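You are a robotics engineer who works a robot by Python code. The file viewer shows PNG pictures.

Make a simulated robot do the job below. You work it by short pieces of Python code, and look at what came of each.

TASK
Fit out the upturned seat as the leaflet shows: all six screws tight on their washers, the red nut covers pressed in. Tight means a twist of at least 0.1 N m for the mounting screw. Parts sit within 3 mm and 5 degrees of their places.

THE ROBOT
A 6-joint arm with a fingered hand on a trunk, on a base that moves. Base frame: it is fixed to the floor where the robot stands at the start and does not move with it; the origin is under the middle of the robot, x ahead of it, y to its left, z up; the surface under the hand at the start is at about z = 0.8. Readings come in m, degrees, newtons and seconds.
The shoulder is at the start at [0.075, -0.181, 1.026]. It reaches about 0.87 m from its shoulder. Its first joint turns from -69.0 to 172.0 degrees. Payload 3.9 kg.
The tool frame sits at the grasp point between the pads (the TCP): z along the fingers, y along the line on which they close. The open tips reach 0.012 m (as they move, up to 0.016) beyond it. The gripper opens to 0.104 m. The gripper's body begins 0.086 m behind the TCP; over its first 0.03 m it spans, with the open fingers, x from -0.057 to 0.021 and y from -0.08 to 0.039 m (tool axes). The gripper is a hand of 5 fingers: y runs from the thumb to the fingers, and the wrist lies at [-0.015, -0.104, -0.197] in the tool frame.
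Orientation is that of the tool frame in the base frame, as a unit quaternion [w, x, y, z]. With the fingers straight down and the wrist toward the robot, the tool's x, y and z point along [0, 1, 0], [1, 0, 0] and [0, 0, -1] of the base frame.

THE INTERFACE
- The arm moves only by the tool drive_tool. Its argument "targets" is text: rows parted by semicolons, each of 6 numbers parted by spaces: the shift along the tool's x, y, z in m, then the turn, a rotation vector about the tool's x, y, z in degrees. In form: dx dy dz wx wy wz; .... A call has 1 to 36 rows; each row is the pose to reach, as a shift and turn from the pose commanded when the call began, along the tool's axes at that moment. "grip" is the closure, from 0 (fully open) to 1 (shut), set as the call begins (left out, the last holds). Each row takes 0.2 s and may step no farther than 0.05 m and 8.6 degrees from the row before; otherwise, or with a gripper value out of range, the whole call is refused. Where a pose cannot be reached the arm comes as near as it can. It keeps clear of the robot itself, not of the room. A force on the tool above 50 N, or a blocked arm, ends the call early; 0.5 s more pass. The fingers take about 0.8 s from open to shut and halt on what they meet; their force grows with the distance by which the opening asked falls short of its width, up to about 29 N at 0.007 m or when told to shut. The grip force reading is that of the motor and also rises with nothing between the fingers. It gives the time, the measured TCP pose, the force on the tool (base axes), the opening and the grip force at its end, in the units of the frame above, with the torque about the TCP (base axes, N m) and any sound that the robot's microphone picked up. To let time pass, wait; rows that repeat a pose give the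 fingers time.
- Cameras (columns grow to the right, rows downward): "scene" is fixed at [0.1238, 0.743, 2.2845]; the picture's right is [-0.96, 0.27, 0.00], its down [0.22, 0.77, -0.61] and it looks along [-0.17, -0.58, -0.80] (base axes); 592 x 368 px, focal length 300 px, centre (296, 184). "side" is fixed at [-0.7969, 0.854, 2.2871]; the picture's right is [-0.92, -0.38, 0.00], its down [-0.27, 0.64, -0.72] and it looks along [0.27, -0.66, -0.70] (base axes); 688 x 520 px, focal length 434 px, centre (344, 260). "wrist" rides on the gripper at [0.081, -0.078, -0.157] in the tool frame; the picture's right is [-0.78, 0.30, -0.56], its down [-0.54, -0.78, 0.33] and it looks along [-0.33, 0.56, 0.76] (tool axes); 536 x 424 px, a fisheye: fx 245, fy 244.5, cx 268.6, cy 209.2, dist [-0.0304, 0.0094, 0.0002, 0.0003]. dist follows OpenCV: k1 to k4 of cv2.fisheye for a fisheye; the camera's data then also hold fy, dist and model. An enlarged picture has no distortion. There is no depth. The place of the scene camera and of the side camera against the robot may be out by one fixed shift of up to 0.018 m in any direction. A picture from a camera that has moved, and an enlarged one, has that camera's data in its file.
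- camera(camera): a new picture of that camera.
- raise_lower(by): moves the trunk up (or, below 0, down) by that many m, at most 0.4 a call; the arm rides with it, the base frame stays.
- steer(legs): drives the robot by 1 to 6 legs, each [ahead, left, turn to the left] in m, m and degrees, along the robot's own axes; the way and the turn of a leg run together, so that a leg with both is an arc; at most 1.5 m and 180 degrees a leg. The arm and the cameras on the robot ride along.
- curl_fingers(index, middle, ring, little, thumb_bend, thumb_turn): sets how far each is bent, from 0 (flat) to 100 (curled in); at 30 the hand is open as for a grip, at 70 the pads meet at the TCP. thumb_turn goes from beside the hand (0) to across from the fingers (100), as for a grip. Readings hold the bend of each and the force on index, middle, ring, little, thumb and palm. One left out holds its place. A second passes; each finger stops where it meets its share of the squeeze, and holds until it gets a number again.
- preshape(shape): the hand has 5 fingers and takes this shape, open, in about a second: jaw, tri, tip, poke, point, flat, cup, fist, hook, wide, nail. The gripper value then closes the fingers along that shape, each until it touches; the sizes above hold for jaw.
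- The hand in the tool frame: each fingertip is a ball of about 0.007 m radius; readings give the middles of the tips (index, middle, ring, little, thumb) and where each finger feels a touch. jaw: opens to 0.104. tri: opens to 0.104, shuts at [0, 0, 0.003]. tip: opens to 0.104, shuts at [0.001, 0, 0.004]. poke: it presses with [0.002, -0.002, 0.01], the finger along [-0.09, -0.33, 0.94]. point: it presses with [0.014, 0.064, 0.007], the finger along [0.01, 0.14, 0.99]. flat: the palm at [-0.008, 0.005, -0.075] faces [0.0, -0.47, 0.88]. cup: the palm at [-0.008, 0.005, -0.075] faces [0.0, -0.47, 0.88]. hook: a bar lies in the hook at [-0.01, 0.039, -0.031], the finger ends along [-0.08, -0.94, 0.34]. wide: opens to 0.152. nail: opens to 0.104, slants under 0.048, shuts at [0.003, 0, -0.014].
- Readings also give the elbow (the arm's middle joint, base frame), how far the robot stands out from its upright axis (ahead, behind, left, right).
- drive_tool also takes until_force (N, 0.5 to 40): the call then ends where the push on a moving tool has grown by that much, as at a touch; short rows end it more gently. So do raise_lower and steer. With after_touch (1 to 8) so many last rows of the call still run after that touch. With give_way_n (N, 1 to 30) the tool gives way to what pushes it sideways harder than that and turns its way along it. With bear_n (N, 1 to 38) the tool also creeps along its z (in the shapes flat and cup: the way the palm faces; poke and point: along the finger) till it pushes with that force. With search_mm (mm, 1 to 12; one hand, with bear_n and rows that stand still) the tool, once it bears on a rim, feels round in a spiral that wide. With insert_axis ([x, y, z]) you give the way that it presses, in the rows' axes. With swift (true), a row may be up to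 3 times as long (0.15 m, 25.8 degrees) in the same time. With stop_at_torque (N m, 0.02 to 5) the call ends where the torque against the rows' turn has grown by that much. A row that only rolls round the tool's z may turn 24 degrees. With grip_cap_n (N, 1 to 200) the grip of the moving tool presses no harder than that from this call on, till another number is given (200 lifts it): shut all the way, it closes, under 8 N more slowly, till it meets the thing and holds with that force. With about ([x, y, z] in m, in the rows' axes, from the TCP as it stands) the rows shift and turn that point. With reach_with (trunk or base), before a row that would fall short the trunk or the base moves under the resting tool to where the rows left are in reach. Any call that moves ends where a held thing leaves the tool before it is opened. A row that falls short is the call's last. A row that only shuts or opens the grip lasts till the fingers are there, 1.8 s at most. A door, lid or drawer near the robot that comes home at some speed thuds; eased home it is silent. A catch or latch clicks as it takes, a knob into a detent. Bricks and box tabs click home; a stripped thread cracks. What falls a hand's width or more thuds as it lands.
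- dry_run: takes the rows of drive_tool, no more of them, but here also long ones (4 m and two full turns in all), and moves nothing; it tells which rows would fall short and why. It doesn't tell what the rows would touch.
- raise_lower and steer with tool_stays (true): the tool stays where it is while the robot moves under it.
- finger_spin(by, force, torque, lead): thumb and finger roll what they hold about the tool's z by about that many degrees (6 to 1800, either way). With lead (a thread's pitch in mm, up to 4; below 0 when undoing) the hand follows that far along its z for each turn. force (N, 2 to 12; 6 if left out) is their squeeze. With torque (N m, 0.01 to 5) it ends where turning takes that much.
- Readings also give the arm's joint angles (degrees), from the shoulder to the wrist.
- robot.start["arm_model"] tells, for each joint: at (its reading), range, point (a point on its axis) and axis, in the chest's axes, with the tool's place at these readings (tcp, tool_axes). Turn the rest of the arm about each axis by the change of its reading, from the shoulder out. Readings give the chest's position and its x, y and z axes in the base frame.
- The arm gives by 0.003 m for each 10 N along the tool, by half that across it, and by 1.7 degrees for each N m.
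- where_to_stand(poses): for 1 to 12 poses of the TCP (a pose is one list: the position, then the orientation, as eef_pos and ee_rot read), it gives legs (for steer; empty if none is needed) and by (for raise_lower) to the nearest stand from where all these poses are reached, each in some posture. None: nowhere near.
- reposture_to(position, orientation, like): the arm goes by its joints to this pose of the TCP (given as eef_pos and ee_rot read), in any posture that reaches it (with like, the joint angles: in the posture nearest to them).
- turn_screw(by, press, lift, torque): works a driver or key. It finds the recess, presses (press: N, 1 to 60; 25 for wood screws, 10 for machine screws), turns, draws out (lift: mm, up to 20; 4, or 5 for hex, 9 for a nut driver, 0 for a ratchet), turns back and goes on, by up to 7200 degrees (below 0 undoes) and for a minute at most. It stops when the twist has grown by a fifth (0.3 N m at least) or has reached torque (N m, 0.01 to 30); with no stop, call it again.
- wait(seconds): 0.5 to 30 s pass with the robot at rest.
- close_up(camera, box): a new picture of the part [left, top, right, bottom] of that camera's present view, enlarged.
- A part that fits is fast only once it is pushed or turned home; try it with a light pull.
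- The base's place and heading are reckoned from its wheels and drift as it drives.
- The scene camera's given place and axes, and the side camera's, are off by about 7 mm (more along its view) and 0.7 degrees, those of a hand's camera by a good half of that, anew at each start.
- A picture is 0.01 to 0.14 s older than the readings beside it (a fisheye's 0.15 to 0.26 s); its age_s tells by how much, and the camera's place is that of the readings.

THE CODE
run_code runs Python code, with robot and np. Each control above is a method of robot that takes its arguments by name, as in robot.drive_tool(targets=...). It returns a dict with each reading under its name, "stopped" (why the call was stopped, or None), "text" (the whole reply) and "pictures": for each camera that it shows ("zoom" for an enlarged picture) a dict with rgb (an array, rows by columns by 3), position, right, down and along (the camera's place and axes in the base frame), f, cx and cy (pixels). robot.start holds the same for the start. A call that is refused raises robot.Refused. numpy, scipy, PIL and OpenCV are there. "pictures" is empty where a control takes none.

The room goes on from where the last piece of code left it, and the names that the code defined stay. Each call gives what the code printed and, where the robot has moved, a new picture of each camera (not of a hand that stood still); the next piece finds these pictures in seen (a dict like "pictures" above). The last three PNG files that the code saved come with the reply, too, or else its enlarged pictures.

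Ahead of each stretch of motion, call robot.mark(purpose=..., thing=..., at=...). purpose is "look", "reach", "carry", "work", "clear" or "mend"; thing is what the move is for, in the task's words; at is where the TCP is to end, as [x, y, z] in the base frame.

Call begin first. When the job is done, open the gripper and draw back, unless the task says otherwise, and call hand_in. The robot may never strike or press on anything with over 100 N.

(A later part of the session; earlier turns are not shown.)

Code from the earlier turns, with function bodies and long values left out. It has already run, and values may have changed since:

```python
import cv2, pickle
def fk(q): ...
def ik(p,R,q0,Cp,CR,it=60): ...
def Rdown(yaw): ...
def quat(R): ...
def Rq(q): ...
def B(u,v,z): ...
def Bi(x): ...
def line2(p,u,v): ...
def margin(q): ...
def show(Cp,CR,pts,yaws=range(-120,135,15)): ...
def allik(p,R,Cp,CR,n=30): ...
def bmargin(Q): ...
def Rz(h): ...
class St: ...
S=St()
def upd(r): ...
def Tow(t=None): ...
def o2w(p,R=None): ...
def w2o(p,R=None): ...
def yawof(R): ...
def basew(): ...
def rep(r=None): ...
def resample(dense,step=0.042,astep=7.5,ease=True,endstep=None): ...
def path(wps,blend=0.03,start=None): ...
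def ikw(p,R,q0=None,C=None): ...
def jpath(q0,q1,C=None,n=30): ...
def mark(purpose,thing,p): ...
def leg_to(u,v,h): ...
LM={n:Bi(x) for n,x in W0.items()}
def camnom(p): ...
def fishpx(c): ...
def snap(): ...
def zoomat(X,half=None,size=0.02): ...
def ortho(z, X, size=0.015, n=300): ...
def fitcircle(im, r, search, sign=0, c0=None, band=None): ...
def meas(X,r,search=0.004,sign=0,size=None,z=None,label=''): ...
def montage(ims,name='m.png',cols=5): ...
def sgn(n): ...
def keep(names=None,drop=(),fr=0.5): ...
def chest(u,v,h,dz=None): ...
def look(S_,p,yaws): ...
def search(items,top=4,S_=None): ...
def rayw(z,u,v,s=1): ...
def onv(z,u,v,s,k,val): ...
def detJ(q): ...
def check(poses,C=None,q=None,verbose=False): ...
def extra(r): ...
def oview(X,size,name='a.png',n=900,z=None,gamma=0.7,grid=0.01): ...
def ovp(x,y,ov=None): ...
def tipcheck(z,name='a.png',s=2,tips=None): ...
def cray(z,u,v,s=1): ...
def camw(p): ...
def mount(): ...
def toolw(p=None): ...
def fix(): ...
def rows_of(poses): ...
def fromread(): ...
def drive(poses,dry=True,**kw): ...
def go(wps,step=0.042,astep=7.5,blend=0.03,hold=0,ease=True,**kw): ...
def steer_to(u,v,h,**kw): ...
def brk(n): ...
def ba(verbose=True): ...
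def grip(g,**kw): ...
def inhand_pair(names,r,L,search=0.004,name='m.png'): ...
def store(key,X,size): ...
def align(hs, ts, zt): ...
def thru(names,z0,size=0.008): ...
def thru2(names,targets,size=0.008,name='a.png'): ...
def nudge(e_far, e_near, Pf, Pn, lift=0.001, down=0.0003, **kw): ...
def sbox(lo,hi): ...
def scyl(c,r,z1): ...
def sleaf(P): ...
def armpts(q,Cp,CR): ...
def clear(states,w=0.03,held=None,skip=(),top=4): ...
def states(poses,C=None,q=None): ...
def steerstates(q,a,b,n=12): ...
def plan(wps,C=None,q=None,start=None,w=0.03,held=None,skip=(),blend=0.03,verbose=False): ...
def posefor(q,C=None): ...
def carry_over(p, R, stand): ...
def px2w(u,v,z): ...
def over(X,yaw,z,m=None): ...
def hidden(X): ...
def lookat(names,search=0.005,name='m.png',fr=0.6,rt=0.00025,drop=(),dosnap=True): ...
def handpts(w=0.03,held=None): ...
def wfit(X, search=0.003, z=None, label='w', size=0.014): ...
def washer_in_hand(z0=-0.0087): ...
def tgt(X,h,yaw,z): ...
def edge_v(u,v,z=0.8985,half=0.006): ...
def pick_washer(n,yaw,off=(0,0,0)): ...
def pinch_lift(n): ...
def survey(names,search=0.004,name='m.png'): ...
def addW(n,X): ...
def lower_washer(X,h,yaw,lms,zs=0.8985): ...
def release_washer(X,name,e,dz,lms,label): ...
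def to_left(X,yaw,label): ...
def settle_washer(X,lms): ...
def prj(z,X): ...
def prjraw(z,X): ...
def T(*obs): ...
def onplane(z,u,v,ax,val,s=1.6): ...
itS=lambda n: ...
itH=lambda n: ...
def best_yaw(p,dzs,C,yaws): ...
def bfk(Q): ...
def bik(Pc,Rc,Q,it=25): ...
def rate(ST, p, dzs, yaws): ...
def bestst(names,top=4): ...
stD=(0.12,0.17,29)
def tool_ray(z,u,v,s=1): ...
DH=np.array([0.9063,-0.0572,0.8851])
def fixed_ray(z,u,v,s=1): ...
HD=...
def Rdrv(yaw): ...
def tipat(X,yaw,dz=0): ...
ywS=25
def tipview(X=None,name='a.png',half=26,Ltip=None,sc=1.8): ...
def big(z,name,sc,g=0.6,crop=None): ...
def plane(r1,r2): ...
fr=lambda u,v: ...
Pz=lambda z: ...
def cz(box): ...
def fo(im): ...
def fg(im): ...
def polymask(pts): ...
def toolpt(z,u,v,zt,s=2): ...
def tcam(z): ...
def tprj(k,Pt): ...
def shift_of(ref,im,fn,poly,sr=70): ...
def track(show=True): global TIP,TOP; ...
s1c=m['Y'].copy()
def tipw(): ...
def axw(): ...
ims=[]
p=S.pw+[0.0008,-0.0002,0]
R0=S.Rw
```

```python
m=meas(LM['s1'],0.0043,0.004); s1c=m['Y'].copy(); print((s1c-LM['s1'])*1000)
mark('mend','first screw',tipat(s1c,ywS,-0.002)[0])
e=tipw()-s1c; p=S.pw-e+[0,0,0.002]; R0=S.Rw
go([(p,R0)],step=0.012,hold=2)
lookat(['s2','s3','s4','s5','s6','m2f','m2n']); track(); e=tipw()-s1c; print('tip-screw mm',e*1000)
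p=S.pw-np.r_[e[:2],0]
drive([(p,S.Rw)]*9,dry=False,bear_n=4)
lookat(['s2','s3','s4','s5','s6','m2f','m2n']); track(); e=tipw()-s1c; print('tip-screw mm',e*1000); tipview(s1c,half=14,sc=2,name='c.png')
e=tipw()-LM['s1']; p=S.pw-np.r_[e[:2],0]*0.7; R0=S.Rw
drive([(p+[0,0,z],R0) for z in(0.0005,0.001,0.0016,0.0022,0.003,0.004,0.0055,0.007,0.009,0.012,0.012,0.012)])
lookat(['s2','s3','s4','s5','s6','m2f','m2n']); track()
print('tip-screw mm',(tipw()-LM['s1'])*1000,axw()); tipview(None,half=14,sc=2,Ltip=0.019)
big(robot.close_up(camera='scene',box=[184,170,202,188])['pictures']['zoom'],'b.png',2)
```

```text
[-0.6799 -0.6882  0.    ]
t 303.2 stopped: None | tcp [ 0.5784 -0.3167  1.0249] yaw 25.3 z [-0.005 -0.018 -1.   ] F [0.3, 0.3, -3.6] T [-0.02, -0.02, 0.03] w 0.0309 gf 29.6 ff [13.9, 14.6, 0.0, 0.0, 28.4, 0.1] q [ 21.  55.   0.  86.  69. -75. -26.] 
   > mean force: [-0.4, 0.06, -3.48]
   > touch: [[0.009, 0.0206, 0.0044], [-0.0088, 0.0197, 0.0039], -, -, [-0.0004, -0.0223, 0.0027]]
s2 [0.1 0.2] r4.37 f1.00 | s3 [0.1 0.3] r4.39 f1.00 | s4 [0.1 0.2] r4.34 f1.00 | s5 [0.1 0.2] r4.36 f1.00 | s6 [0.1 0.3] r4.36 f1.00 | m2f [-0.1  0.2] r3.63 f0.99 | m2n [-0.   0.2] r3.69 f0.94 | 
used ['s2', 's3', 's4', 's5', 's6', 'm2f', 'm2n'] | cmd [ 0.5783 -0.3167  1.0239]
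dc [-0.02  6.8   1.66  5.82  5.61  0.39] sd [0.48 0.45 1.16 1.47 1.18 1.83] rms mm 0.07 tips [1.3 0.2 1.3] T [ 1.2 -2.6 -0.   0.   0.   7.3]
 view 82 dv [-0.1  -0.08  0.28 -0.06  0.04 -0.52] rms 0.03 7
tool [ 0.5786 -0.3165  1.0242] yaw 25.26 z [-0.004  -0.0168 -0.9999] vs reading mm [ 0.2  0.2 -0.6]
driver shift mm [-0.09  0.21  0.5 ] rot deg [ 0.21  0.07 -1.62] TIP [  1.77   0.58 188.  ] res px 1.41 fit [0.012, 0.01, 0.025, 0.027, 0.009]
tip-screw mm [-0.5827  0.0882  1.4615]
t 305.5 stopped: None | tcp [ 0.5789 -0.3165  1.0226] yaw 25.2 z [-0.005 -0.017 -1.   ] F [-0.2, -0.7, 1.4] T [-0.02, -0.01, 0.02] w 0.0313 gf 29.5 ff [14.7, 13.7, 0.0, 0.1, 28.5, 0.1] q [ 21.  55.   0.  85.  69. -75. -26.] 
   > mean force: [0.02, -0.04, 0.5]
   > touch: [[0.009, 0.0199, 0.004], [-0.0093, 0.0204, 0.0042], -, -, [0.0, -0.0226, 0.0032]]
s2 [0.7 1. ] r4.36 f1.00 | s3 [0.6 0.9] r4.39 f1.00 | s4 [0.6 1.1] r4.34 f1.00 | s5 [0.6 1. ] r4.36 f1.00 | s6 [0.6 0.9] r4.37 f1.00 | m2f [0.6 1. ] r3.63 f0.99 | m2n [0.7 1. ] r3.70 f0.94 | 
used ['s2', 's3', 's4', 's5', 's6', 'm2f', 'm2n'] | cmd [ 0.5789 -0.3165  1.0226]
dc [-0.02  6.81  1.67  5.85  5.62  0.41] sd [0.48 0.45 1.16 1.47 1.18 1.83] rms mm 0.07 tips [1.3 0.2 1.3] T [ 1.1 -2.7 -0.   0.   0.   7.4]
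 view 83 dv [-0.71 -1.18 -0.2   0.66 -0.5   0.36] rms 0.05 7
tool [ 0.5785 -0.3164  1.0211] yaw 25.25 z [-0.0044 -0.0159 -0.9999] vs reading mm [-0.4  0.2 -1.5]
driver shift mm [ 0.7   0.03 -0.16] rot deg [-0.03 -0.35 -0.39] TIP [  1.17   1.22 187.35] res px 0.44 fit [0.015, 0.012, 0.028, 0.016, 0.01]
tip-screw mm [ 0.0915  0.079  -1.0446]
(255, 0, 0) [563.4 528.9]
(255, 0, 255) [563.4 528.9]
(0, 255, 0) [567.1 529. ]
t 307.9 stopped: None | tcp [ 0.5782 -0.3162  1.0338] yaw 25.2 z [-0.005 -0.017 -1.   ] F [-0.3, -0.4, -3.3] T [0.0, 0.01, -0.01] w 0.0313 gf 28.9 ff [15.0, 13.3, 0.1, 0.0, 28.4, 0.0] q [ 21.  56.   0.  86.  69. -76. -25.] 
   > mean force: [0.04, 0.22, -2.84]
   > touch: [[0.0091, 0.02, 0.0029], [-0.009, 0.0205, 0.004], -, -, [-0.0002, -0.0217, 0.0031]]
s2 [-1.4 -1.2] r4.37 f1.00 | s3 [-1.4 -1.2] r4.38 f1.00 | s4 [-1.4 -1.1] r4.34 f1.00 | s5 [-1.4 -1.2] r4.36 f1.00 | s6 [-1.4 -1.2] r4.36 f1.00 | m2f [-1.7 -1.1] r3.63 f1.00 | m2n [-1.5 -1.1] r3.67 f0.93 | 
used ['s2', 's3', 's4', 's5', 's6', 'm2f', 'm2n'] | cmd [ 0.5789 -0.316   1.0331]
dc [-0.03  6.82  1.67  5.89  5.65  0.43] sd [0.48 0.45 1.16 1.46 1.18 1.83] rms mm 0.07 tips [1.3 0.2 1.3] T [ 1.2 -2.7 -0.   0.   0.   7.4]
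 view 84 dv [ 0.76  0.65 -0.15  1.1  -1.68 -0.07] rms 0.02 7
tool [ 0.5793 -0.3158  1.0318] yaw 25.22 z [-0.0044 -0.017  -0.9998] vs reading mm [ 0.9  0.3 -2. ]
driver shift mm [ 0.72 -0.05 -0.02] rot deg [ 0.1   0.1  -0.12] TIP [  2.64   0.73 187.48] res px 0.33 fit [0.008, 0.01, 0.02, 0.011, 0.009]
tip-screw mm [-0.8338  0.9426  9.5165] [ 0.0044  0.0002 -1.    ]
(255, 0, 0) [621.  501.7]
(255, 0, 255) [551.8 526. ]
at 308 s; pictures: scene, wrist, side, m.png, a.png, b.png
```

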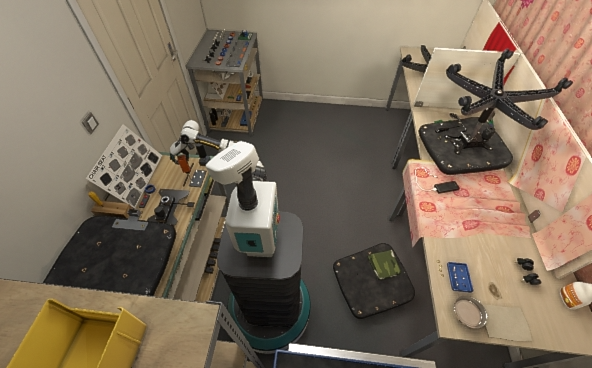

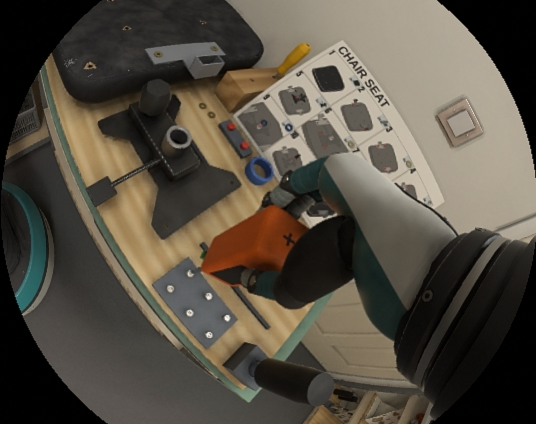

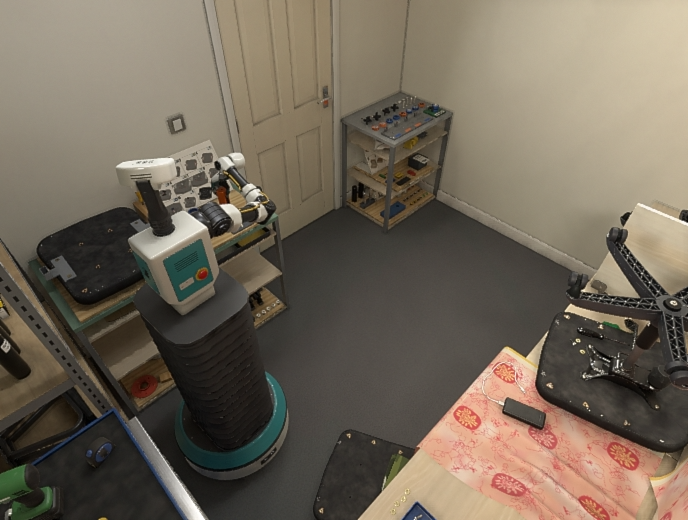

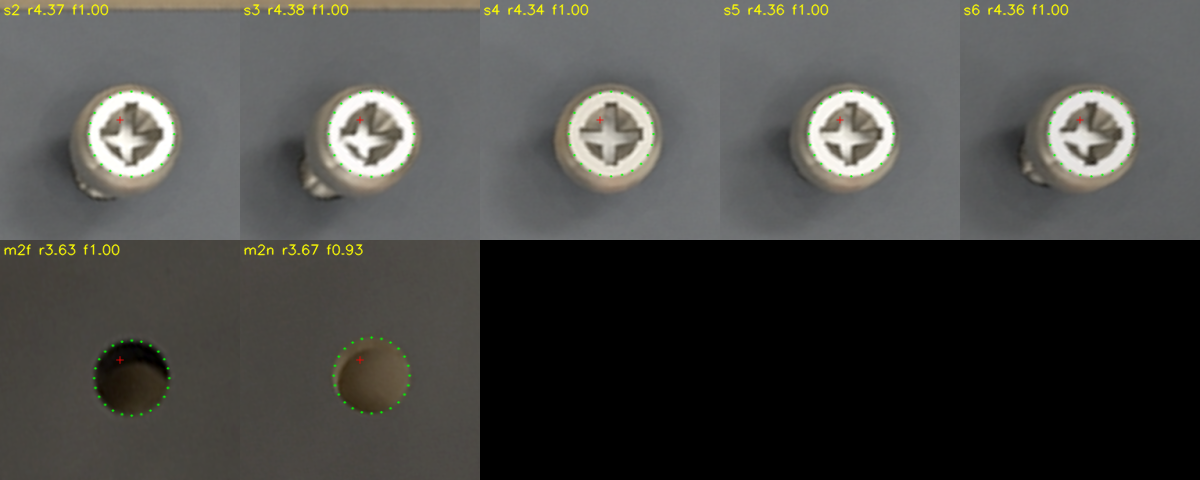

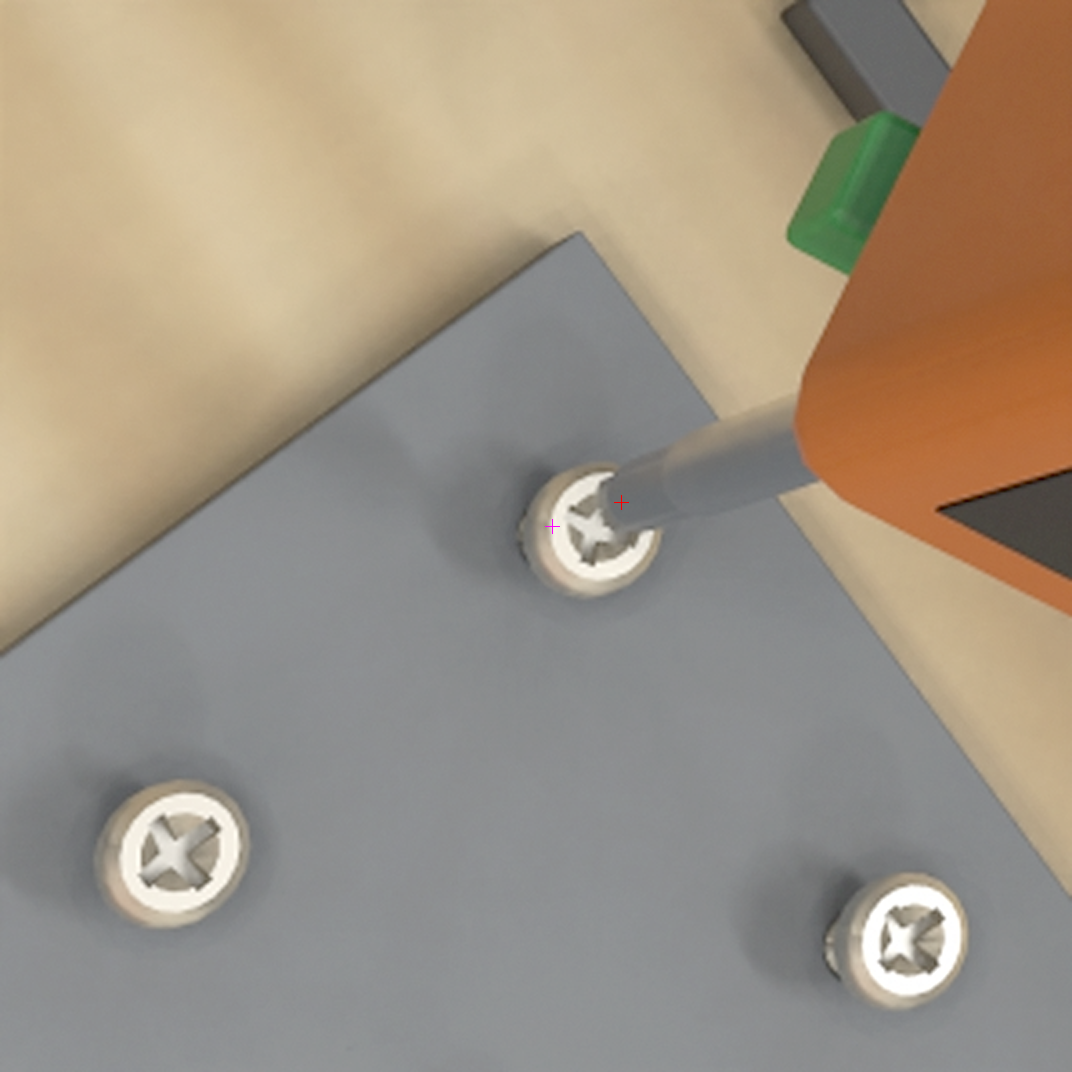

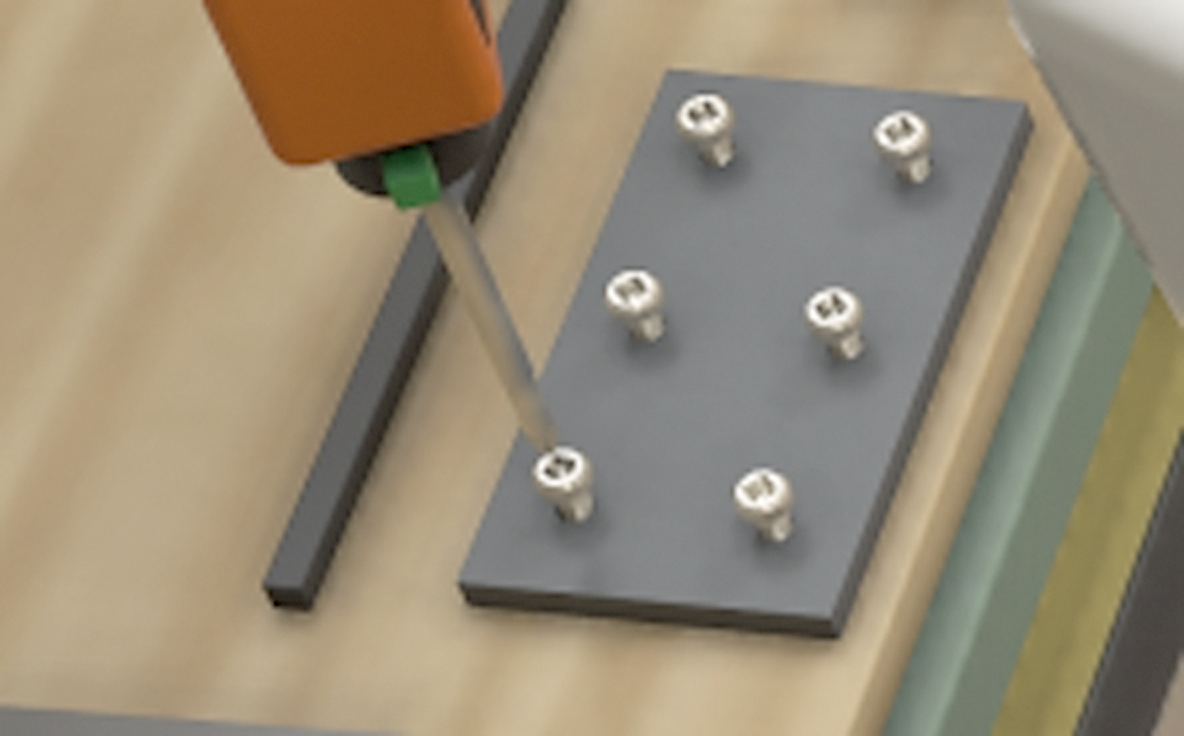

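```python
mark('carry','electric driver',S.Gpick[0])
pe=np.array([0.83,-0.06,1.15]); pc,Rc_=carry_over(pe,15,stD); print(pc,yawof(Rc_))
wps=[(S.pw+[0.003,-0.003,0.05],18),(pc,Rc_)]; print(plan(wps,w=0.02,held=HD,skip=('driver',))); q1=S.planq.copy(); print(clear(steerstates(q1,basew(),stD),0.02,HD,skip=('driver',)))
w2=[tipat(DH,0,0.06),tipat(DH,0,0.018)]; w2[0]=(w2[0][0]+[-0.015,0,0],w2[0][1])
print(plan(w2,C=chest(*stD),q=q1,start=(pe,Rdown(15)),w=0.02,held=HD,skip=('driver',)))
```

```text
[ 0.6044 -0.3483  1.15  ] -10.935380492938833
n 7 margin 26 err 0.0002 elbow_z 1.17 maxdq 9 det -19..-16 q [ 36.  51.   0.  88.  43. -89.  10.]
    table 0.042(held@0), lift 0.112(held@4), mbox 0.130(held@0), liftbase 0.144(held@0)
tubeR 0.041(held@11), block 0.077(held@11), seat 0.086(held@11), leaf 0.090(held@11)
n 5 margin 26 err 0.0001 elbow_z 1.18 maxdq 12 det -27..-19 q [ 53.  35.   0.  56.  16. -77.   8.]
    block 0.014(held@4), leaf 0.020(held@4), ydrv 0.038(held@4), tubeR 0.045(held@0)
at 308 s; pictures: none, as the robot has not moved
```

```python
go(wps); steer_to(*stD); go(w2,hold=2)
lookat(['WRf','WRn','MR_far','m2f','w5'],search=0.008); track()
m=meas(DH,0.0047,0.004); print('hole',(m['Y']-DH)*1000,m['r'],m['fr']); print('tip-hole',(tipw()-m['Y'])*1000,axw()); tipview(DH,half=20,sc=1.8)
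```

```text
t 309.8 stopped: None | tcp [ 0.6028 -0.3481  1.1494] yaw -11.1 z [-0.  0. -1.] F [0.0, -0.8, -2.1] T [0.01, -0.03, 0.0] w 0.0313 gf 29.2 ff [15.1, 13.2, 0.0, 0.0, 28.1, 0.0] q [ 35.  52.   0.  90.  44. -89.  11.] 
   > touch: [[0.0086, 0.0202, 0.004], [-0.0089, 0.0202, 0.0042], -, -, [-0.0001, -0.0227, 0.0023]]
t 311.7 stopped: None | tcp [ 0.8253 -0.0628  1.1514] yaw 14.6 z [ 0.001 -0.003 -1.   ] F [0.2, -0.5, -3.9] T [-0.03, 0.0, -0.01] w 0.0313 gf 29.1 ff [14.8, 13.1, 0.0, 0.1, 27.9, 0.1] q [ 35.  52.   0.  90.  44. -89.  11.] 
   > touch: [[0.0094, 0.0198, 0.0037], [-0.0087, 0.02, 0.0036], -, -, [0.0005, -0.0222, 0.003]]
base [ 0.1209  0.1663 28.8646]
t 313.2 stopped: None | tcp [ 0.9102 -0.0576  1.0888] yaw 0.3 z [-0.018 -0.017 -1.   ] F [-0.6, -0.7, -3.9] T [0.02, -0.02, 0.03] w 0.0302 gf 29.3 ff [14.4, 13.5, 0.0, 0.0, 28.0, 0.1] q [ 53.  35.   0.  57.  16. -78.   7.] 
   > mean force: [0.74, -0.39, -3.38]
   > touch: [[0.0086, 0.0201, 0.0032], [-0.008, 0.0193, 0.0037], -, -, [0.0027, -0.0224, 0.0028]]
WRf [ 2.6 -1.2] r8.92 f1.00 | WRn [ 2.7 -0.8] r8.99 f0.85 | MR_far [ 2.7 -1.7] r3.54 f0.96 | m2f [ 2.3 -0.6] r3.62 f0.92 | w5 [ 2.5 -0.9] r8.97 f1.00 | 
used ['WRf', 'WRn', 'MR_far', 'm2f', 'w5'] | cmd [ 0.9084 -0.0576  1.0906]
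dc [-0.03  6.82  1.66  5.88  5.67  0.5 ] sd [0.48 0.45 1.16 1.46 1.17 1.82] rms mm 0.07 tips [1.3 0.2 1.3] T [-1.4 -3.4  0.   0.  -0.   9.3]
 view 85 dv [-0.06 -0.01  0.58  0.62 -0.08  0.15] rms 0.10 5
tool [ 0.9078 -0.057   1.0883] yaw 0.42 z [-0.0169 -0.0133 -0.9998] vs reading mm [ 0.  -0.4 -0.5]
driver shift mm [ 2.09 -1.02 -0.93] rot deg [-0.08  0.54  4.59] TIP [  5.34   0.53 186.54] res px 3.06 fit [0.029, 0.023, 0.071, 0.07, 0.025]
hole [-0.6689 -0.663   0.    ] 0.0048201838300118175 0.4305555555555556
tip-hole [-0.5003  3.7614 16.6148] [ 0.0025  0.0048 -1.    ]
(255, 0, 0) [508.5 465.3]
(255, 0, 255) [508.5 465.3]
(0, 255, 0) [489.4 488. ]
at 313 s; pictures: scene, wrist, side, m.png, a.png
```

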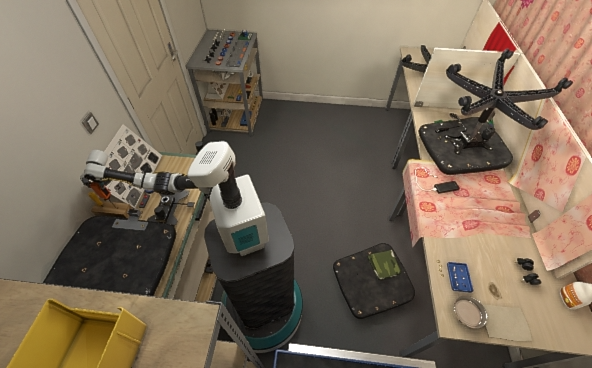

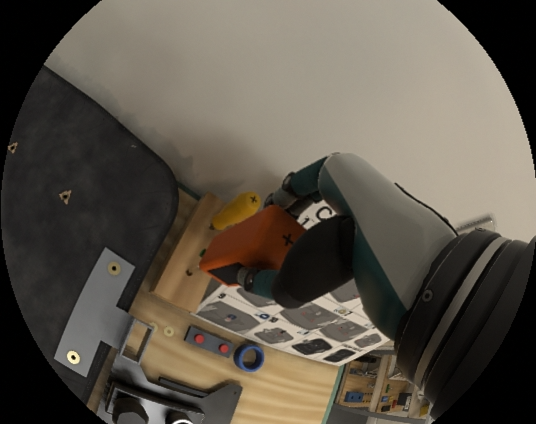

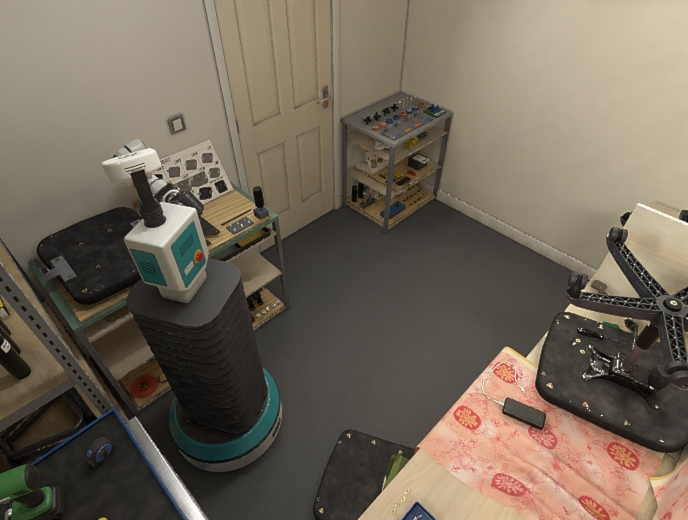

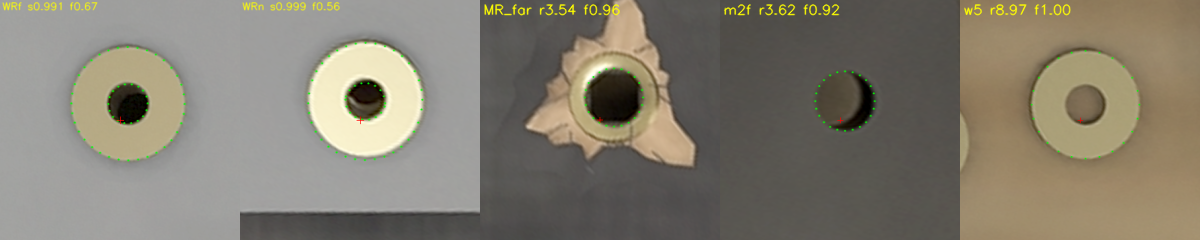

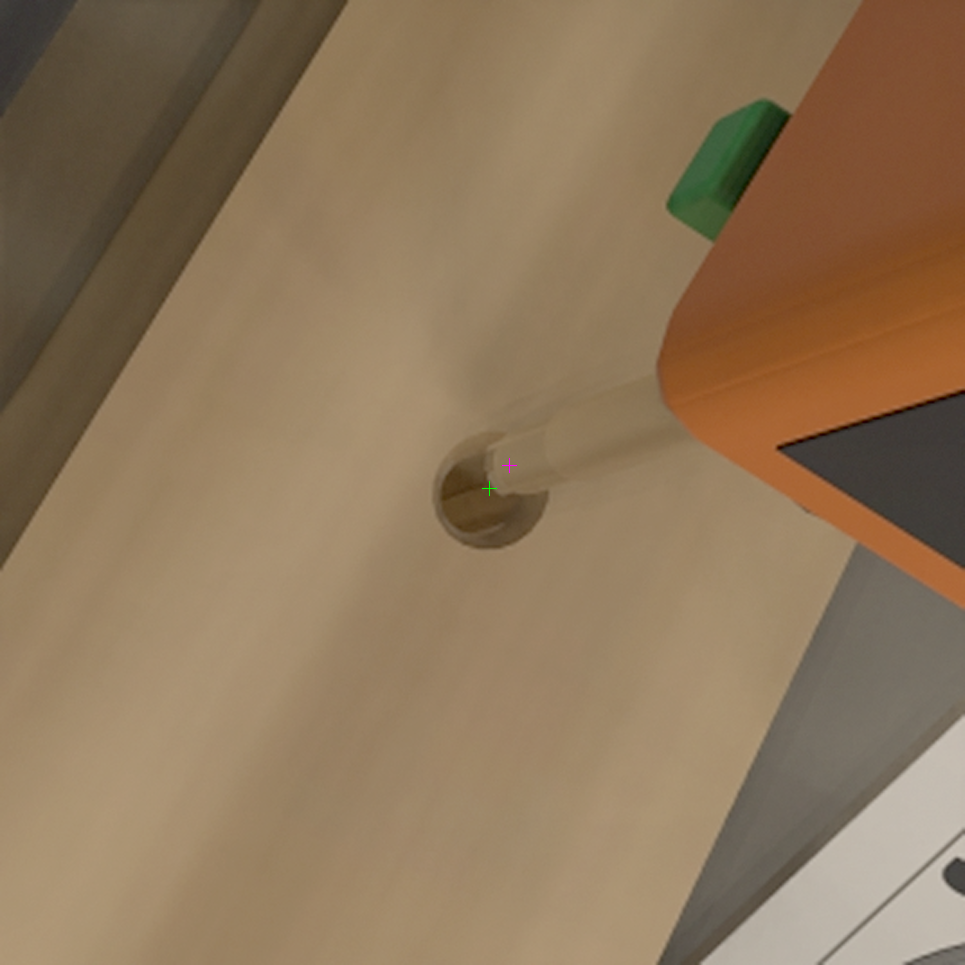

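```python
H=DH+[-0.0003,-0.0003,0]; e=tipw()-H; R0=S.Rw; p=S.pw-e
zs_=[0.012,0.006,0.002,-0.002,-0.007,-0.012,-0.017,-0.022,-0.027,-0.032,-0.037,-0.042,-0.047,-0.052,-0.056,-0.059,-0.061,-0.0625,-0.064,-0.0655]
r=drive([(p+[0,0,z],R0) for z in zs_],until_force=3.0)
lookat(['WRf','WRn','MR_far','m2f','w5']); track(); print(tipw(),axw())
```

```text
t 317.9 stopped: stopped in row 20: the force on the tool changed by as much as was asked; the commanded pose now lies on the row's line, as far along as the tool got | tcp [ 0.9086 -0.0589  1.0101] yaw 0.5 z [-0.019 -0.014 -1.   ] F [0.6, -0.5, -1.2] T [0.01, 0.01, 0.01] w 0.0301 gf 28.9 ff [13.5, 15.2, 0.0, 0.0, 28.8, 0.1] q [ 48.  34.   0.  50.  17. -67.   7.] 
   > touch: [[0.0084, 0.0203, 0.0049], [-0.0082, 0.0198, 0.0035], -, -, [-0.0004, -0.0226, 0.0023]]
   > stopped in row 20: the force on the tool changed by as much as was asked; the commanded pose now lies on the row's line, as far along as the tool got
WRf [-1.5  0.1] r8.89 f1.00 | MR_far [-1.8 -0.1] r3.55 f0.94 | m2f [-1.1  0.1] r3.65 f0.75 | w5 [-1.5  0.1] r9.00 f1.00 | 
used ['WRf', 'MR_far', 'm2f', 'w5'] | cmd [ 0.9086 -0.0589  1.0101]
dc [-0.02  6.82  1.66  5.88  5.65  0.5 ] sd [0.48 0.45 1.16 1.46 1.17 1.82] rms mm 0.07 tips [1.3 0.2 1.3] T [-0.8 -3.   0.   0.  -0.   8.6]
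 view 86 dv [ 0.38 -0.08  0.43  0.3  -1.77 -0.81] rms 0.02 4
tool [ 0.9104 -0.059   1.0105] yaw 0.40 z [-0.0163 -0.0132 -0.9998] vs reading mm [1.2 0.1 0.4]
driver shift mm [ 0.19 -0.09  0.09] rot deg [ 0.7   0.84 -0.46] TIP [  4.54  -1.31 187.55] res px 0.9 fit [0.007, 0.009, 0.024, 0.034, 0.021]
[ 0.906 -0.057  0.823] [-0.012   0.0116 -0.9999]
at 318 s; pictures: scene, wrist, side, m.png
```

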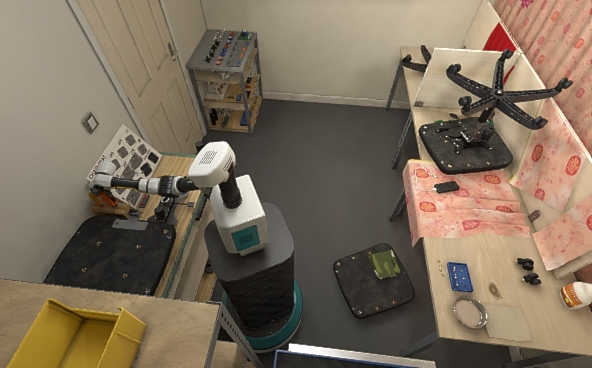

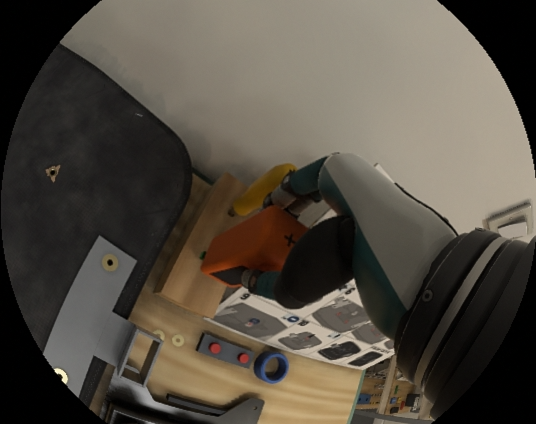

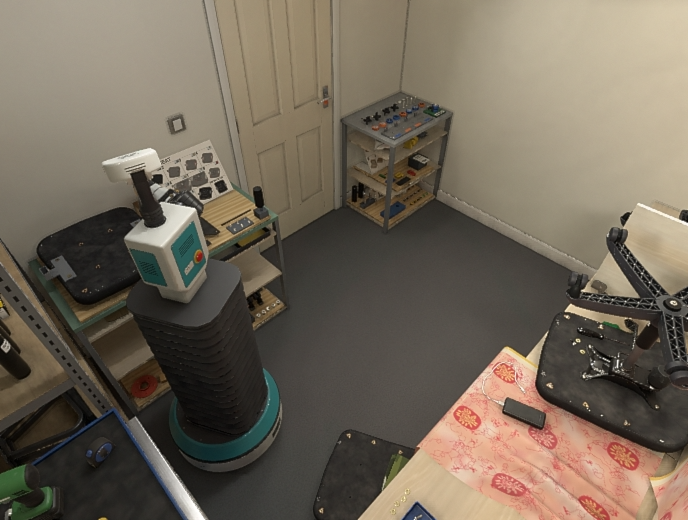

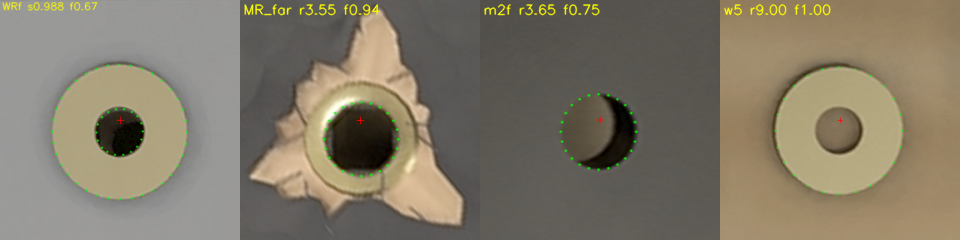

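```python
ST3=np.array([(0.12,0.166,h) for h in(29,25,20,15,10,5)]+[(0.08,0.166,h) for h in(29,25,20,15,10)],float); YW3=list(range(-105,106,15))
for n,dz in(('s1',(0.0,0.06)),('s2',(0,0.06)),('s3',(0,0.06)),('s4',(0,0.06)),('BR_far',(0.015,0.07)),('BR_near',(0.015,0.07))):
    v=rate(ST3,LM[n],dz,YW3); print(n)
    for i,st in enumerate(ST3): print('  ',st,' '.join('%d:%.0f'%(y,s) for y,s in zip(YW3,v[i]) if s>10))
```

```text
s1
   [ 0.12   0.166 29.   ] 
   [ 0.12   0.166 25.   ] -105:13 75:13
   [ 0.12   0.166 20.   ] -105:11 -90:20 -75:12 60:12 75:17
   [ 0.12   0.166 15.   ] -90:18 -75:26 -60:18 45:11 60:20 75:14
   [ 0.12   0.166 10.   ] -105:12 -90:18 -75:27 -60:30 -45:23 -30:16 -15:11 30:13 45:21 60:25
   [0.12  0.166 5.   ] -105:14 -90:21 -75:28 -60:36 -45:32 -30:27 -15:22 0:20 15:20 30:25 45:30 60:22
   [ 0.08   0.166 29.   ] -105:14
   [ 0.08   0.166 25.   ] -105:14 -90:18 60:14
   [ 0.08   0.166 20.   ] -105:12 -90:20 -75:24 -60:16 45:12 60:15
   [ 0.08   0.166 15.   ] -105:14 -90:20 -75:28 -60:28 -45:21 -30:14 30:12 45:20
   [ 0.08   0.166 10.   ] -105:16 -90:22 -75:29 -60:37 -45:31 -30:26 -15:21 0:18 15:19 30:23 45:24
s2
   [ 0.12   0.166 29.   ] 
   [ 0.12   0.166 25.   ] 
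   [ 0.12   0.166 20.   ] -105:18 -90:17 45:10
   [ 0.12   0.166 15.   ] -105:15 -90:24 -75:23 -60:14 45:16
   [ 0.12   0.166 10.   ] -105:16 -90:23 -75:32 -60:27 -45:20 -30:13 30:16 45:19
   [0.12  0.166 5.   ] -105:19 -90:25 -75:32 -60:36 -45:30 -30:25 -15:21 0:19 15:21 30:25 45:15
   [ 0.08   0.166 29.   ] -105:11
   [ 0.08   0.166 25.   ] -105:21 -90:15
   [ 0.08   0.166 20.   ] -105:18 -90:26 -75:21 -60:11
   [ 0.08   0.166 15.   ] -105:19 -90:25 -75:32 -60:25 -45:18 -30:12 30:16
   [ 0.08   0.166 10.   ] -105:22 -90:27 -75:34 -60:35 -45:29 -30:23 -15:19 0:17 15:19 30:19
s3
   [ 0.12   0.166 29.   ] 
   [ 0.12   0.166 25.   ] 
   [ 0.12   0.166 20.   ] -105:23 -90:15
   [ 0.12   0.166 15.   ] -105:21 -90:28 -75:20 -60:11 30:13
   [ 0.12   0.166 10.   ] -105:22 -90:29 -75:32 -60:25 -45:18 -30:12 15:13 30:12
   [0.12  0.166 5.   ] -105:25 -90:30 -75:38 -60:34 -45:28 -30:23 -15:20 0:19 15:22
   [ 0.08   0.166 29.   ] -105:12
   [ 0.08   0.166 25.   ] -105:22 -90:14
   [ 0.08   0.166 20.   ] -105:25 -90:26 -75:19
   [ 0.08   0.166 15.   ] -105:26 -90:32 -75:30 -60:23 -45:16 -30:11 15:13
   [ 0.08   0.166 10.   ] -105:22 -90:33 -75:37 -60:32 -45:27 -30:22 -15:18 0:18 15:14
s4
   [ 0.12   0.166 29.   ] 105:11
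   [ 0.12   0.166 25.   ] 90:11 105:15
   [ 0.12   0.166 20.   ] -105:15 75:11 90:17 105:15
   [ 0.12   0.166 15.   ] -90:18 -75:15 60:11 75:19 90:20
   [ 0.12   0.166 10.   ] -90:16 -75:26 -60:20 -45:12 45:11 60:20 75:26 90:16
   [0.12  0.166 5.   ] -105:10 -90:17 -75:26 -60:30 -45:24 -30:17 -15:12 30:14 45:22 60:29 75:24
   [ 0.08   0.166 29.   ] 
   [ 0.08   0.166 25.   ] -105:13 75:13
   [ 0.08   0.166 20.   ] -105:11 -90:20 -75:12 60:12 75:17
   [ 0.08   0.166 15.   ] -90:18 -75:26 -60:18 45:11 60:20 75:14
   [ 0.08   0.166 10.   ] -105:12 -90:18 -75:27 -60:30 -45:23 -30:16 -15:11 30:13 45:21 60:25
BR_far
   [ 0.12   0.166 29.   ] -60:24 -45:34 -30:38 -15:41 0:44 15:43 30:41 45:35 60:15
   [ 0.12   0.166 25.   ] -45:32 -30:34 -15:36 0:39 15:42 30:40 45:31
   [ 0.12   0.166 20.   ] -45:18 -30:29 -15:31 0:33 15:36 30:34 45:13
   [ 0.12   0.166 15.   ] -30:21 -15:26 0:28 15:31 30:20
   [ 0.12   0.166 10.   ] -15:12 0:18 15:11
   [0.12  0.166 5.   ] 
   [ 0.08   0.166 29.   ] -30:26 -15:33 0:33 15:30 30:20
   [ 0.08   0.166 25.   ] -15:23 0:25 15:21
   [ 0.08   0.166 20.   ] 
   [ 0.08   0.166 15.   ] 
   [ 0.08   0.166 10.   ] 
BR_near
   [ 0.12   0.166 29.   ] -45:15 -30:20 -15:25 0:31 15:27 30:25 45:25 60:27 75:32 90:25 105:14
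   [ 0.12   0.166 25.   ] -60:12 -45:18 -30:23 -15:27 0:31 15:34 30:32 45:33 60:35 75:29 90:19
   [ 0.12   0.166 20.   ] -60:16 -45:22 -30:24 -15:28 0:31 15:33 30:34 45:33 60:29 75:23 90:15
   [ 0.12   0.166 15.   ] -75:13 -60:15 -45:16 -30:18 -15:21 0:25 15:30 30:32 45:29 60:25 75:19 90:13
   [ 0.12   0.166 10.   ] -90:10 -75:10 -60:10 -45:11 -30:13 -15:15 0:19 15:23 30:27 45:28 60:24 75:18 90:12
   [0.12  0.166 5.   ] 0:13 15:17 30:21 45:25 60:23 75:18 90:13
   [ 0.08   0.166 29.   ] -60:13 -45:19 -30:24 -15:29 0:34 15:34 30:33 45:33 60:36 75:31 90:21 105:11
   [ 0.08   0.166 25.   ] -75:10 -60:16 -45:22 -30:26 -15:30 0:34 15:37 30:38 45:38 60:34 75:27 90:18
   [ 0.08   0.166 20.   ] -75:14 -60:20 -45:24 -30:26 -15:29 0:33 15:36 30:36 45:34 60:30 75:23 90:16
   [ 0.08   0.166 15.   ] -90:13 -75:17 -60:17 -45:18 -30:20 -15:23 0:26 15:30 30:34 45:32 60:28 75:22 90:17
   [ 0.08   0.166 10.   ] -75:12 -60:12 -45:13 -30:15 -15:17 0:20 15:24 30:28 45:31 60:28 75:23
at 318 s; pictures: none, as the robot has not moved
```

```python
mark('clear','electric driver',S.pw+[0,0,0.06])
grip(0.36)
stR=(0.12,0.166,13); yw1=55
pe=np.array([0.63,-0.29,0.99]); pc,Rc_=carry_over(pe,35,stR); print(pc,yawof(Rc_))
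wps=[(S.pw+[0,0,0.075],0),(S.pw+[-0.06,-0.01,0.075],12),(pc,Rc_)]; print(plan(wps,w=0.033,blend=0.02,skip=('driver',))); q1=S.planq.copy(); print(clear(states(resample(path(wps,0.02,(S.pw,S.Rw))))[3:],0.033)); print(clear(steerstates(q1,basew(),stR),0.033))
print(plan([(LM['s1']+[0,0,0.04],yw1),(LM['s1']+[0,0,0.002],yw1)],C=chest(*stR),q=q1,start=(pe,Rdown(35)),w=0.012))
```

```text
t 319.4 stopped: None | tcp [ 0.9096 -0.0597  1.0104] yaw 0.4 z [-0.017 -0.015 -1.   ] F [0.0, 0.4, 0.4] T [0.0, -0.01, -0.01] w 0.0672 gf 0.1 ff [0.0, 0.0, 0.0, 0.0, 0.0, 0.0] q [ 48.  34.   0.  50.  17. -67.   7.] 
   > mean force: [-0.09, 0.11, 0.05]
[ 0.7338 -0.1334  0.99  ] 50.83589599945069
n 10 margin 35 err 0.0002 elbow_z 1.16 maxdq 18 det -25..-1 q [-23.  92.   0.  86. 121. -36. -44.]
    ydrv 0.024(tip@0), leaf 0.024(tip@0), wall 0.055(hand3@0), tubeR 0.076(tip@9)
driver 0.022(tip@1), tubeR 0.076(tip@6), leaf 0.079(tip@0), knob 0.085(tip@6)
tubeR 0.081(tip@0), knob 0.088(tip@0), sock 0.091(tip@0), driver 0.103(hand6@0)
n 6 margin 48 err 0.0001 elbow_z 1.15 maxdq 11 det -17..-1 q [  5.  56.   0.  58.  96. -67. -81.]
    table 0.011(tip@5), lift 0.012(arm7@5), mbox 0.087(hand3@5), liftbase 0.101(hand8@5)
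at 319 s; pictures: scene, wrist, side
```

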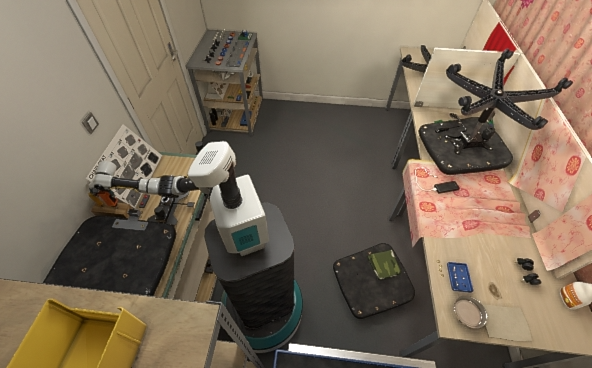

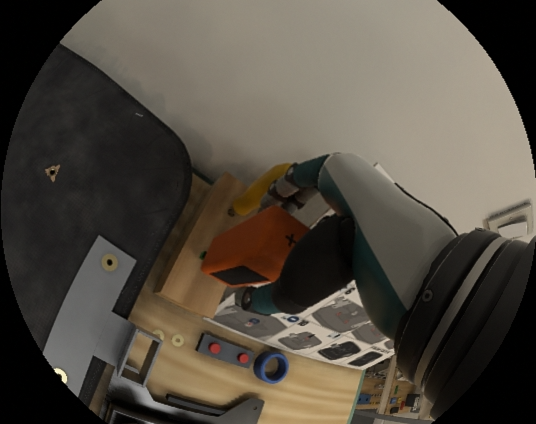

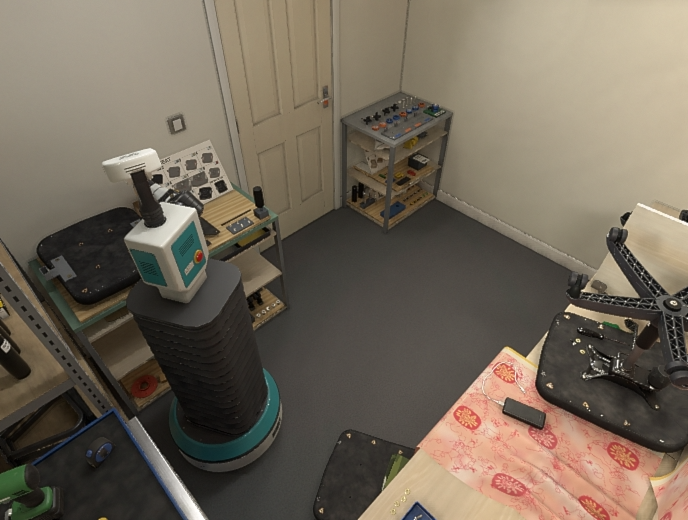

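```python
stR=(0.12,0.166,17); yw1=-80
for pe,ye in(((0.70,-0.27,0.99),-45),((0.68,-0.29,1.0),-60),((0.72,-0.26,1.0),-40)):
    pe=np.array(pe); pc,Rc_=carry_over(pe,ye,stR); print(pc,yawof(Rc_))
    wps=[(S.pw+[0,0,0.075],0),(S.pw+[-0.06,-0.01,0.07],-10),(pc,Rc_)]; print(plan(wps,w=0.033,blend=0.02,skip=('driver',))); q1=S.planq.copy(); print(clear(states(resample(path(wps,0.02,(S.pw,S.Rw))))[3:],0.033)); print(clear(steerstates(q1,basew(),stR),0.033))
    print(plan([(LM['s1']+[0.01,0,0.07],yw1),(LM['s1']+[0,0,0.03],yw1),(LM['s1']+[0,0,0.002],yw1)],C=chest(*stR),q=q1,start=(pe,Rdown(ye)),w=0.012))
```

```text
[ 0.7758 -0.1417  0.99  ] -33.1641040005493
n 8 margin 30 err 0.0002 elbow_z 1.13 maxdq 16 det -27..-17 q [  7.  51.   0.  92.  18. -82.  63.]
    ydrv 0.024(tip@0), leaf 0.024(tip@0), wall 0.055(hand3@0), knob 0.087(tip@7)
driver 0.019(tip@0), leaf 0.073(hand3@0), knob 0.087(tip@4), tubeR 0.094(tip@4)
driver 0.088(hand3@0), knob 0.091(tip@0), sock 0.094(tip@4), tubeR 0.100(tip@0)
n 8 margin 25 err 0.0000 elbow_z 1.08 maxdq 9 det -24..-16 q [ -8.  42.   0.  85.   5. -83. 100.]
    table 0.011(tip@7), mbox 0.088(hand8@7), sock 0.094(hand12@7), liftbase 0.102(hand3@7)
[ 0.7603 -0.1653  1.    ] -48.1641040005493
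n 10 margin 24 err 0.0002 elbow_z 1.13 maxdq 15 det -27..-16 q [  7.  52.   0.  93.  16. -91.  76.]
    ydrv 0.024(tip@0), leaf 0.024(tip@0), wall 0.055(hand3@0), knob 0.098(tip@9)
driver 0.017(tip@1), leaf 0.073(hand3@0), knob 0.098(tip@6), ydrv 0.103(tip@0)
knob 0.102(tip@0), sock 0.104(tip@3), tubeR 0.120(tip@0), leaf 0.125(tip@0)
n 7 margin 23 err 0.0000 elbow_z 1.08 maxdq 8 det -24..-15 q [ -8.  42.   0.  85.   5. -83. 100.]
    table 0.011(tip@6), mbox 0.088(hand8@6), sock 0.094(hand12@6), liftbase 0.102(hand3@6)
[ 0.7933 -0.1278  1.    ] -28.164104000549308
n 8 margin 31 err 0.0002 elbow_z 1.12 maxdq 13 det -27..-19 q [ 13.  48.   0.  89.  18. -81.  55.]
    ydrv 0.023(tip@0), leaf 0.024(tip@0), wall 0.055(hand3@0), tubeR 0.091(tip@7)
driver 0.010(tip@1), leaf 0.070(hand3@0), tubeR 0.091(tip@4), ydrv 0.099(tip@0)
driver 0.061(hand3@0), leaf 0.090(hand3@0), tubeR 0.097(tip@0), knob 0.102(tip@0)
n 9 margin 25 err 0.0000 elbow_z 1.08 maxdq 9 det -24..-16 q [ -8.  42.   0.  85.   5. -83. 100.]
    table 0.011(tip@8), mbox 0.088(hand8@8), sock 0.094(hand12@8), liftbase 0.102(hand3@8)
at 319 s; pictures: none, as the robot has not moved
```

```python
pe=np.array((0.70,-0.27,0.99)); pc,Rc_=carry_over(pe,-45,stR)
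wps=[(S.pw+[0,0,0.075],0),(S.pw+[-0.085,-0.02,0.07],-12),(pc,Rc_)]; print(plan(wps,w=0.033,blend=0.02,skip=('driver',)))
go(wps,blend=0.02)
mark('reach','first screw',LM['s1']+[0,0,0.002])
steer_to(*stR)
r=upd(robot.preshape(shape='tip')); rep(); print(r['fingertips'])
wps=[(LM['s1']+[0.01,0,0.07],yw1),(LM['s1']+[0,0,0.028],yw1)]; print(plan(wps,w=0.012)); go(wps,hold=2,grip=0.76,grip_cap_n=6); print(S.r['fingertips'])
lookat(['s2','s3','s4','s5','s6','m2f','m2n','ring'],search=0.008)
m=meas(LM['s1'],0.0043,0.004); print((m['Y']-LM['s1'])*1000,m['fr']); montage([m['im']],'a.png')
```

```text
n 9 margin 29 err 0.0002 elbow_z 1.13 maxdq 14 det -27..-17 q [  7.  51.   0.  92.  18. -82.  63.]
    ydrv 0.023(tip@0), leaf 0.024(tip@0), wall 0.055(hand3@0), knob 0.087(tip@8)
t 322.4 stopped: None | tcp [ 0.7752 -0.1429  0.9899] yaw -33.0 z [-0.001 -0.001 -1.   ] F [-1.0, 0.1, 0.2] T [-0.01, -0.01, 0.0] w 0.0672 gf 0.1 ff [0.0, 0.0, 0.0, 0.1, 0.0, 0.0] q [  7.  51.   0.  93.  18. -82.  64.] 
t 323.8 stopped: None | tcp [ 0.6973 -0.2704  0.9909] yaw -45.0 z [ 0.  0. -1.] F [-0.3, -0.4, 0.8] T [-0.01, 0.0, -0.04] w 0.0672 gf 0.2 ff [0.0, 0.0, 0.0, 0.1, 0.0, 0.0] q [  7.  51.   0.  93.  18. -82.  64.] 
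base [ 0.116   0.1688 16.7359]
t 324.7 stopped: None | tcp [ 0.6971 -0.2707  0.9908] yaw -45.0 z [-0.003  0.001 -1.   ] F [-0.1, -1.0, -0.3] T [0.02, 0.02, -0.02] w 0.1015 gf 0.0 ff [0.0, 0.0, 0.1, 0.1, 0.0, 0.0] q [  7.  51.   0.  93.  18. -82.  64.] 
[[0.0012, 0.0565, 0.0032], [-0.0095, -0.0043, -0.043], [-0.0242, -0.0073, -0.0541], [-0.0364, -0.0077, -0.0617], [-0.0007, -0.0587, 0.0027]]
n 8 margin 26 err 0.0000 elbow_z 1.10 maxdq 8 det -20..-15 q [-10.  46.   0.  89.  10. -85. 101.]
    table 0.037(tip@7), mbox 0.100(hand5@7), lift 0.105(hand7@7), liftbase 0.109(hand3@7)
t 326.9 stopped: None | tcp [ 0.5785 -0.3175  0.8607] yaw -80.0 z [-0.001  0.004 -1.   ] F [0.0, 0.4, 0.3] T [0.0, 0.01, 0.02] w 0.0237 gf 0.1 ff [0.0, 0.1, 0.0, 0.1, 0.0, 0.0] q [-10.  46.   0.  90.   9. -86. 102.] 
   > mean force: [0.23, -0.13, 0.17]
[[0.0011, 0.0194, 0.004], [-0.0087, -0.0041, -0.0472], [-0.0249, -0.0065, -0.056], [-0.0364, -0.0077, -0.0617], [0.0002, -0.0203, 0.0027]]
m2f [-0.4  0. ] r3.64 f0.88 | m2n [-0.3 -0.2] r3.66 f0.93 | 
used ['m2f', 'm2n'] | cmd [ 0.5788 -0.3173  0.8627]
dc [-0.02  6.82  1.65  5.89  5.64  0.5 ] sd [0.48 0.45 1.16 1.45 1.17 1.81] rms mm 0.07 tips [1.3 0.2 1.3] T [-0.1 -1.9  0.  -0.  -0.   7.1]
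 view 87 dv [ 0.01  0.02  0.15  0.02 -0.09 -0.18] rms 0.00 2
tool [ 0.5792 -0.3181  0.8591] yaw -80.05 z [ 0.0032  0.0035 -1.    ] vs reading mm [ 0.6 -0.8 -1.6]
[-0.1563 -0.5254  0.    ] 1.0
at 327 s; pictures: scene, wrist, side, m.png, a.png
```

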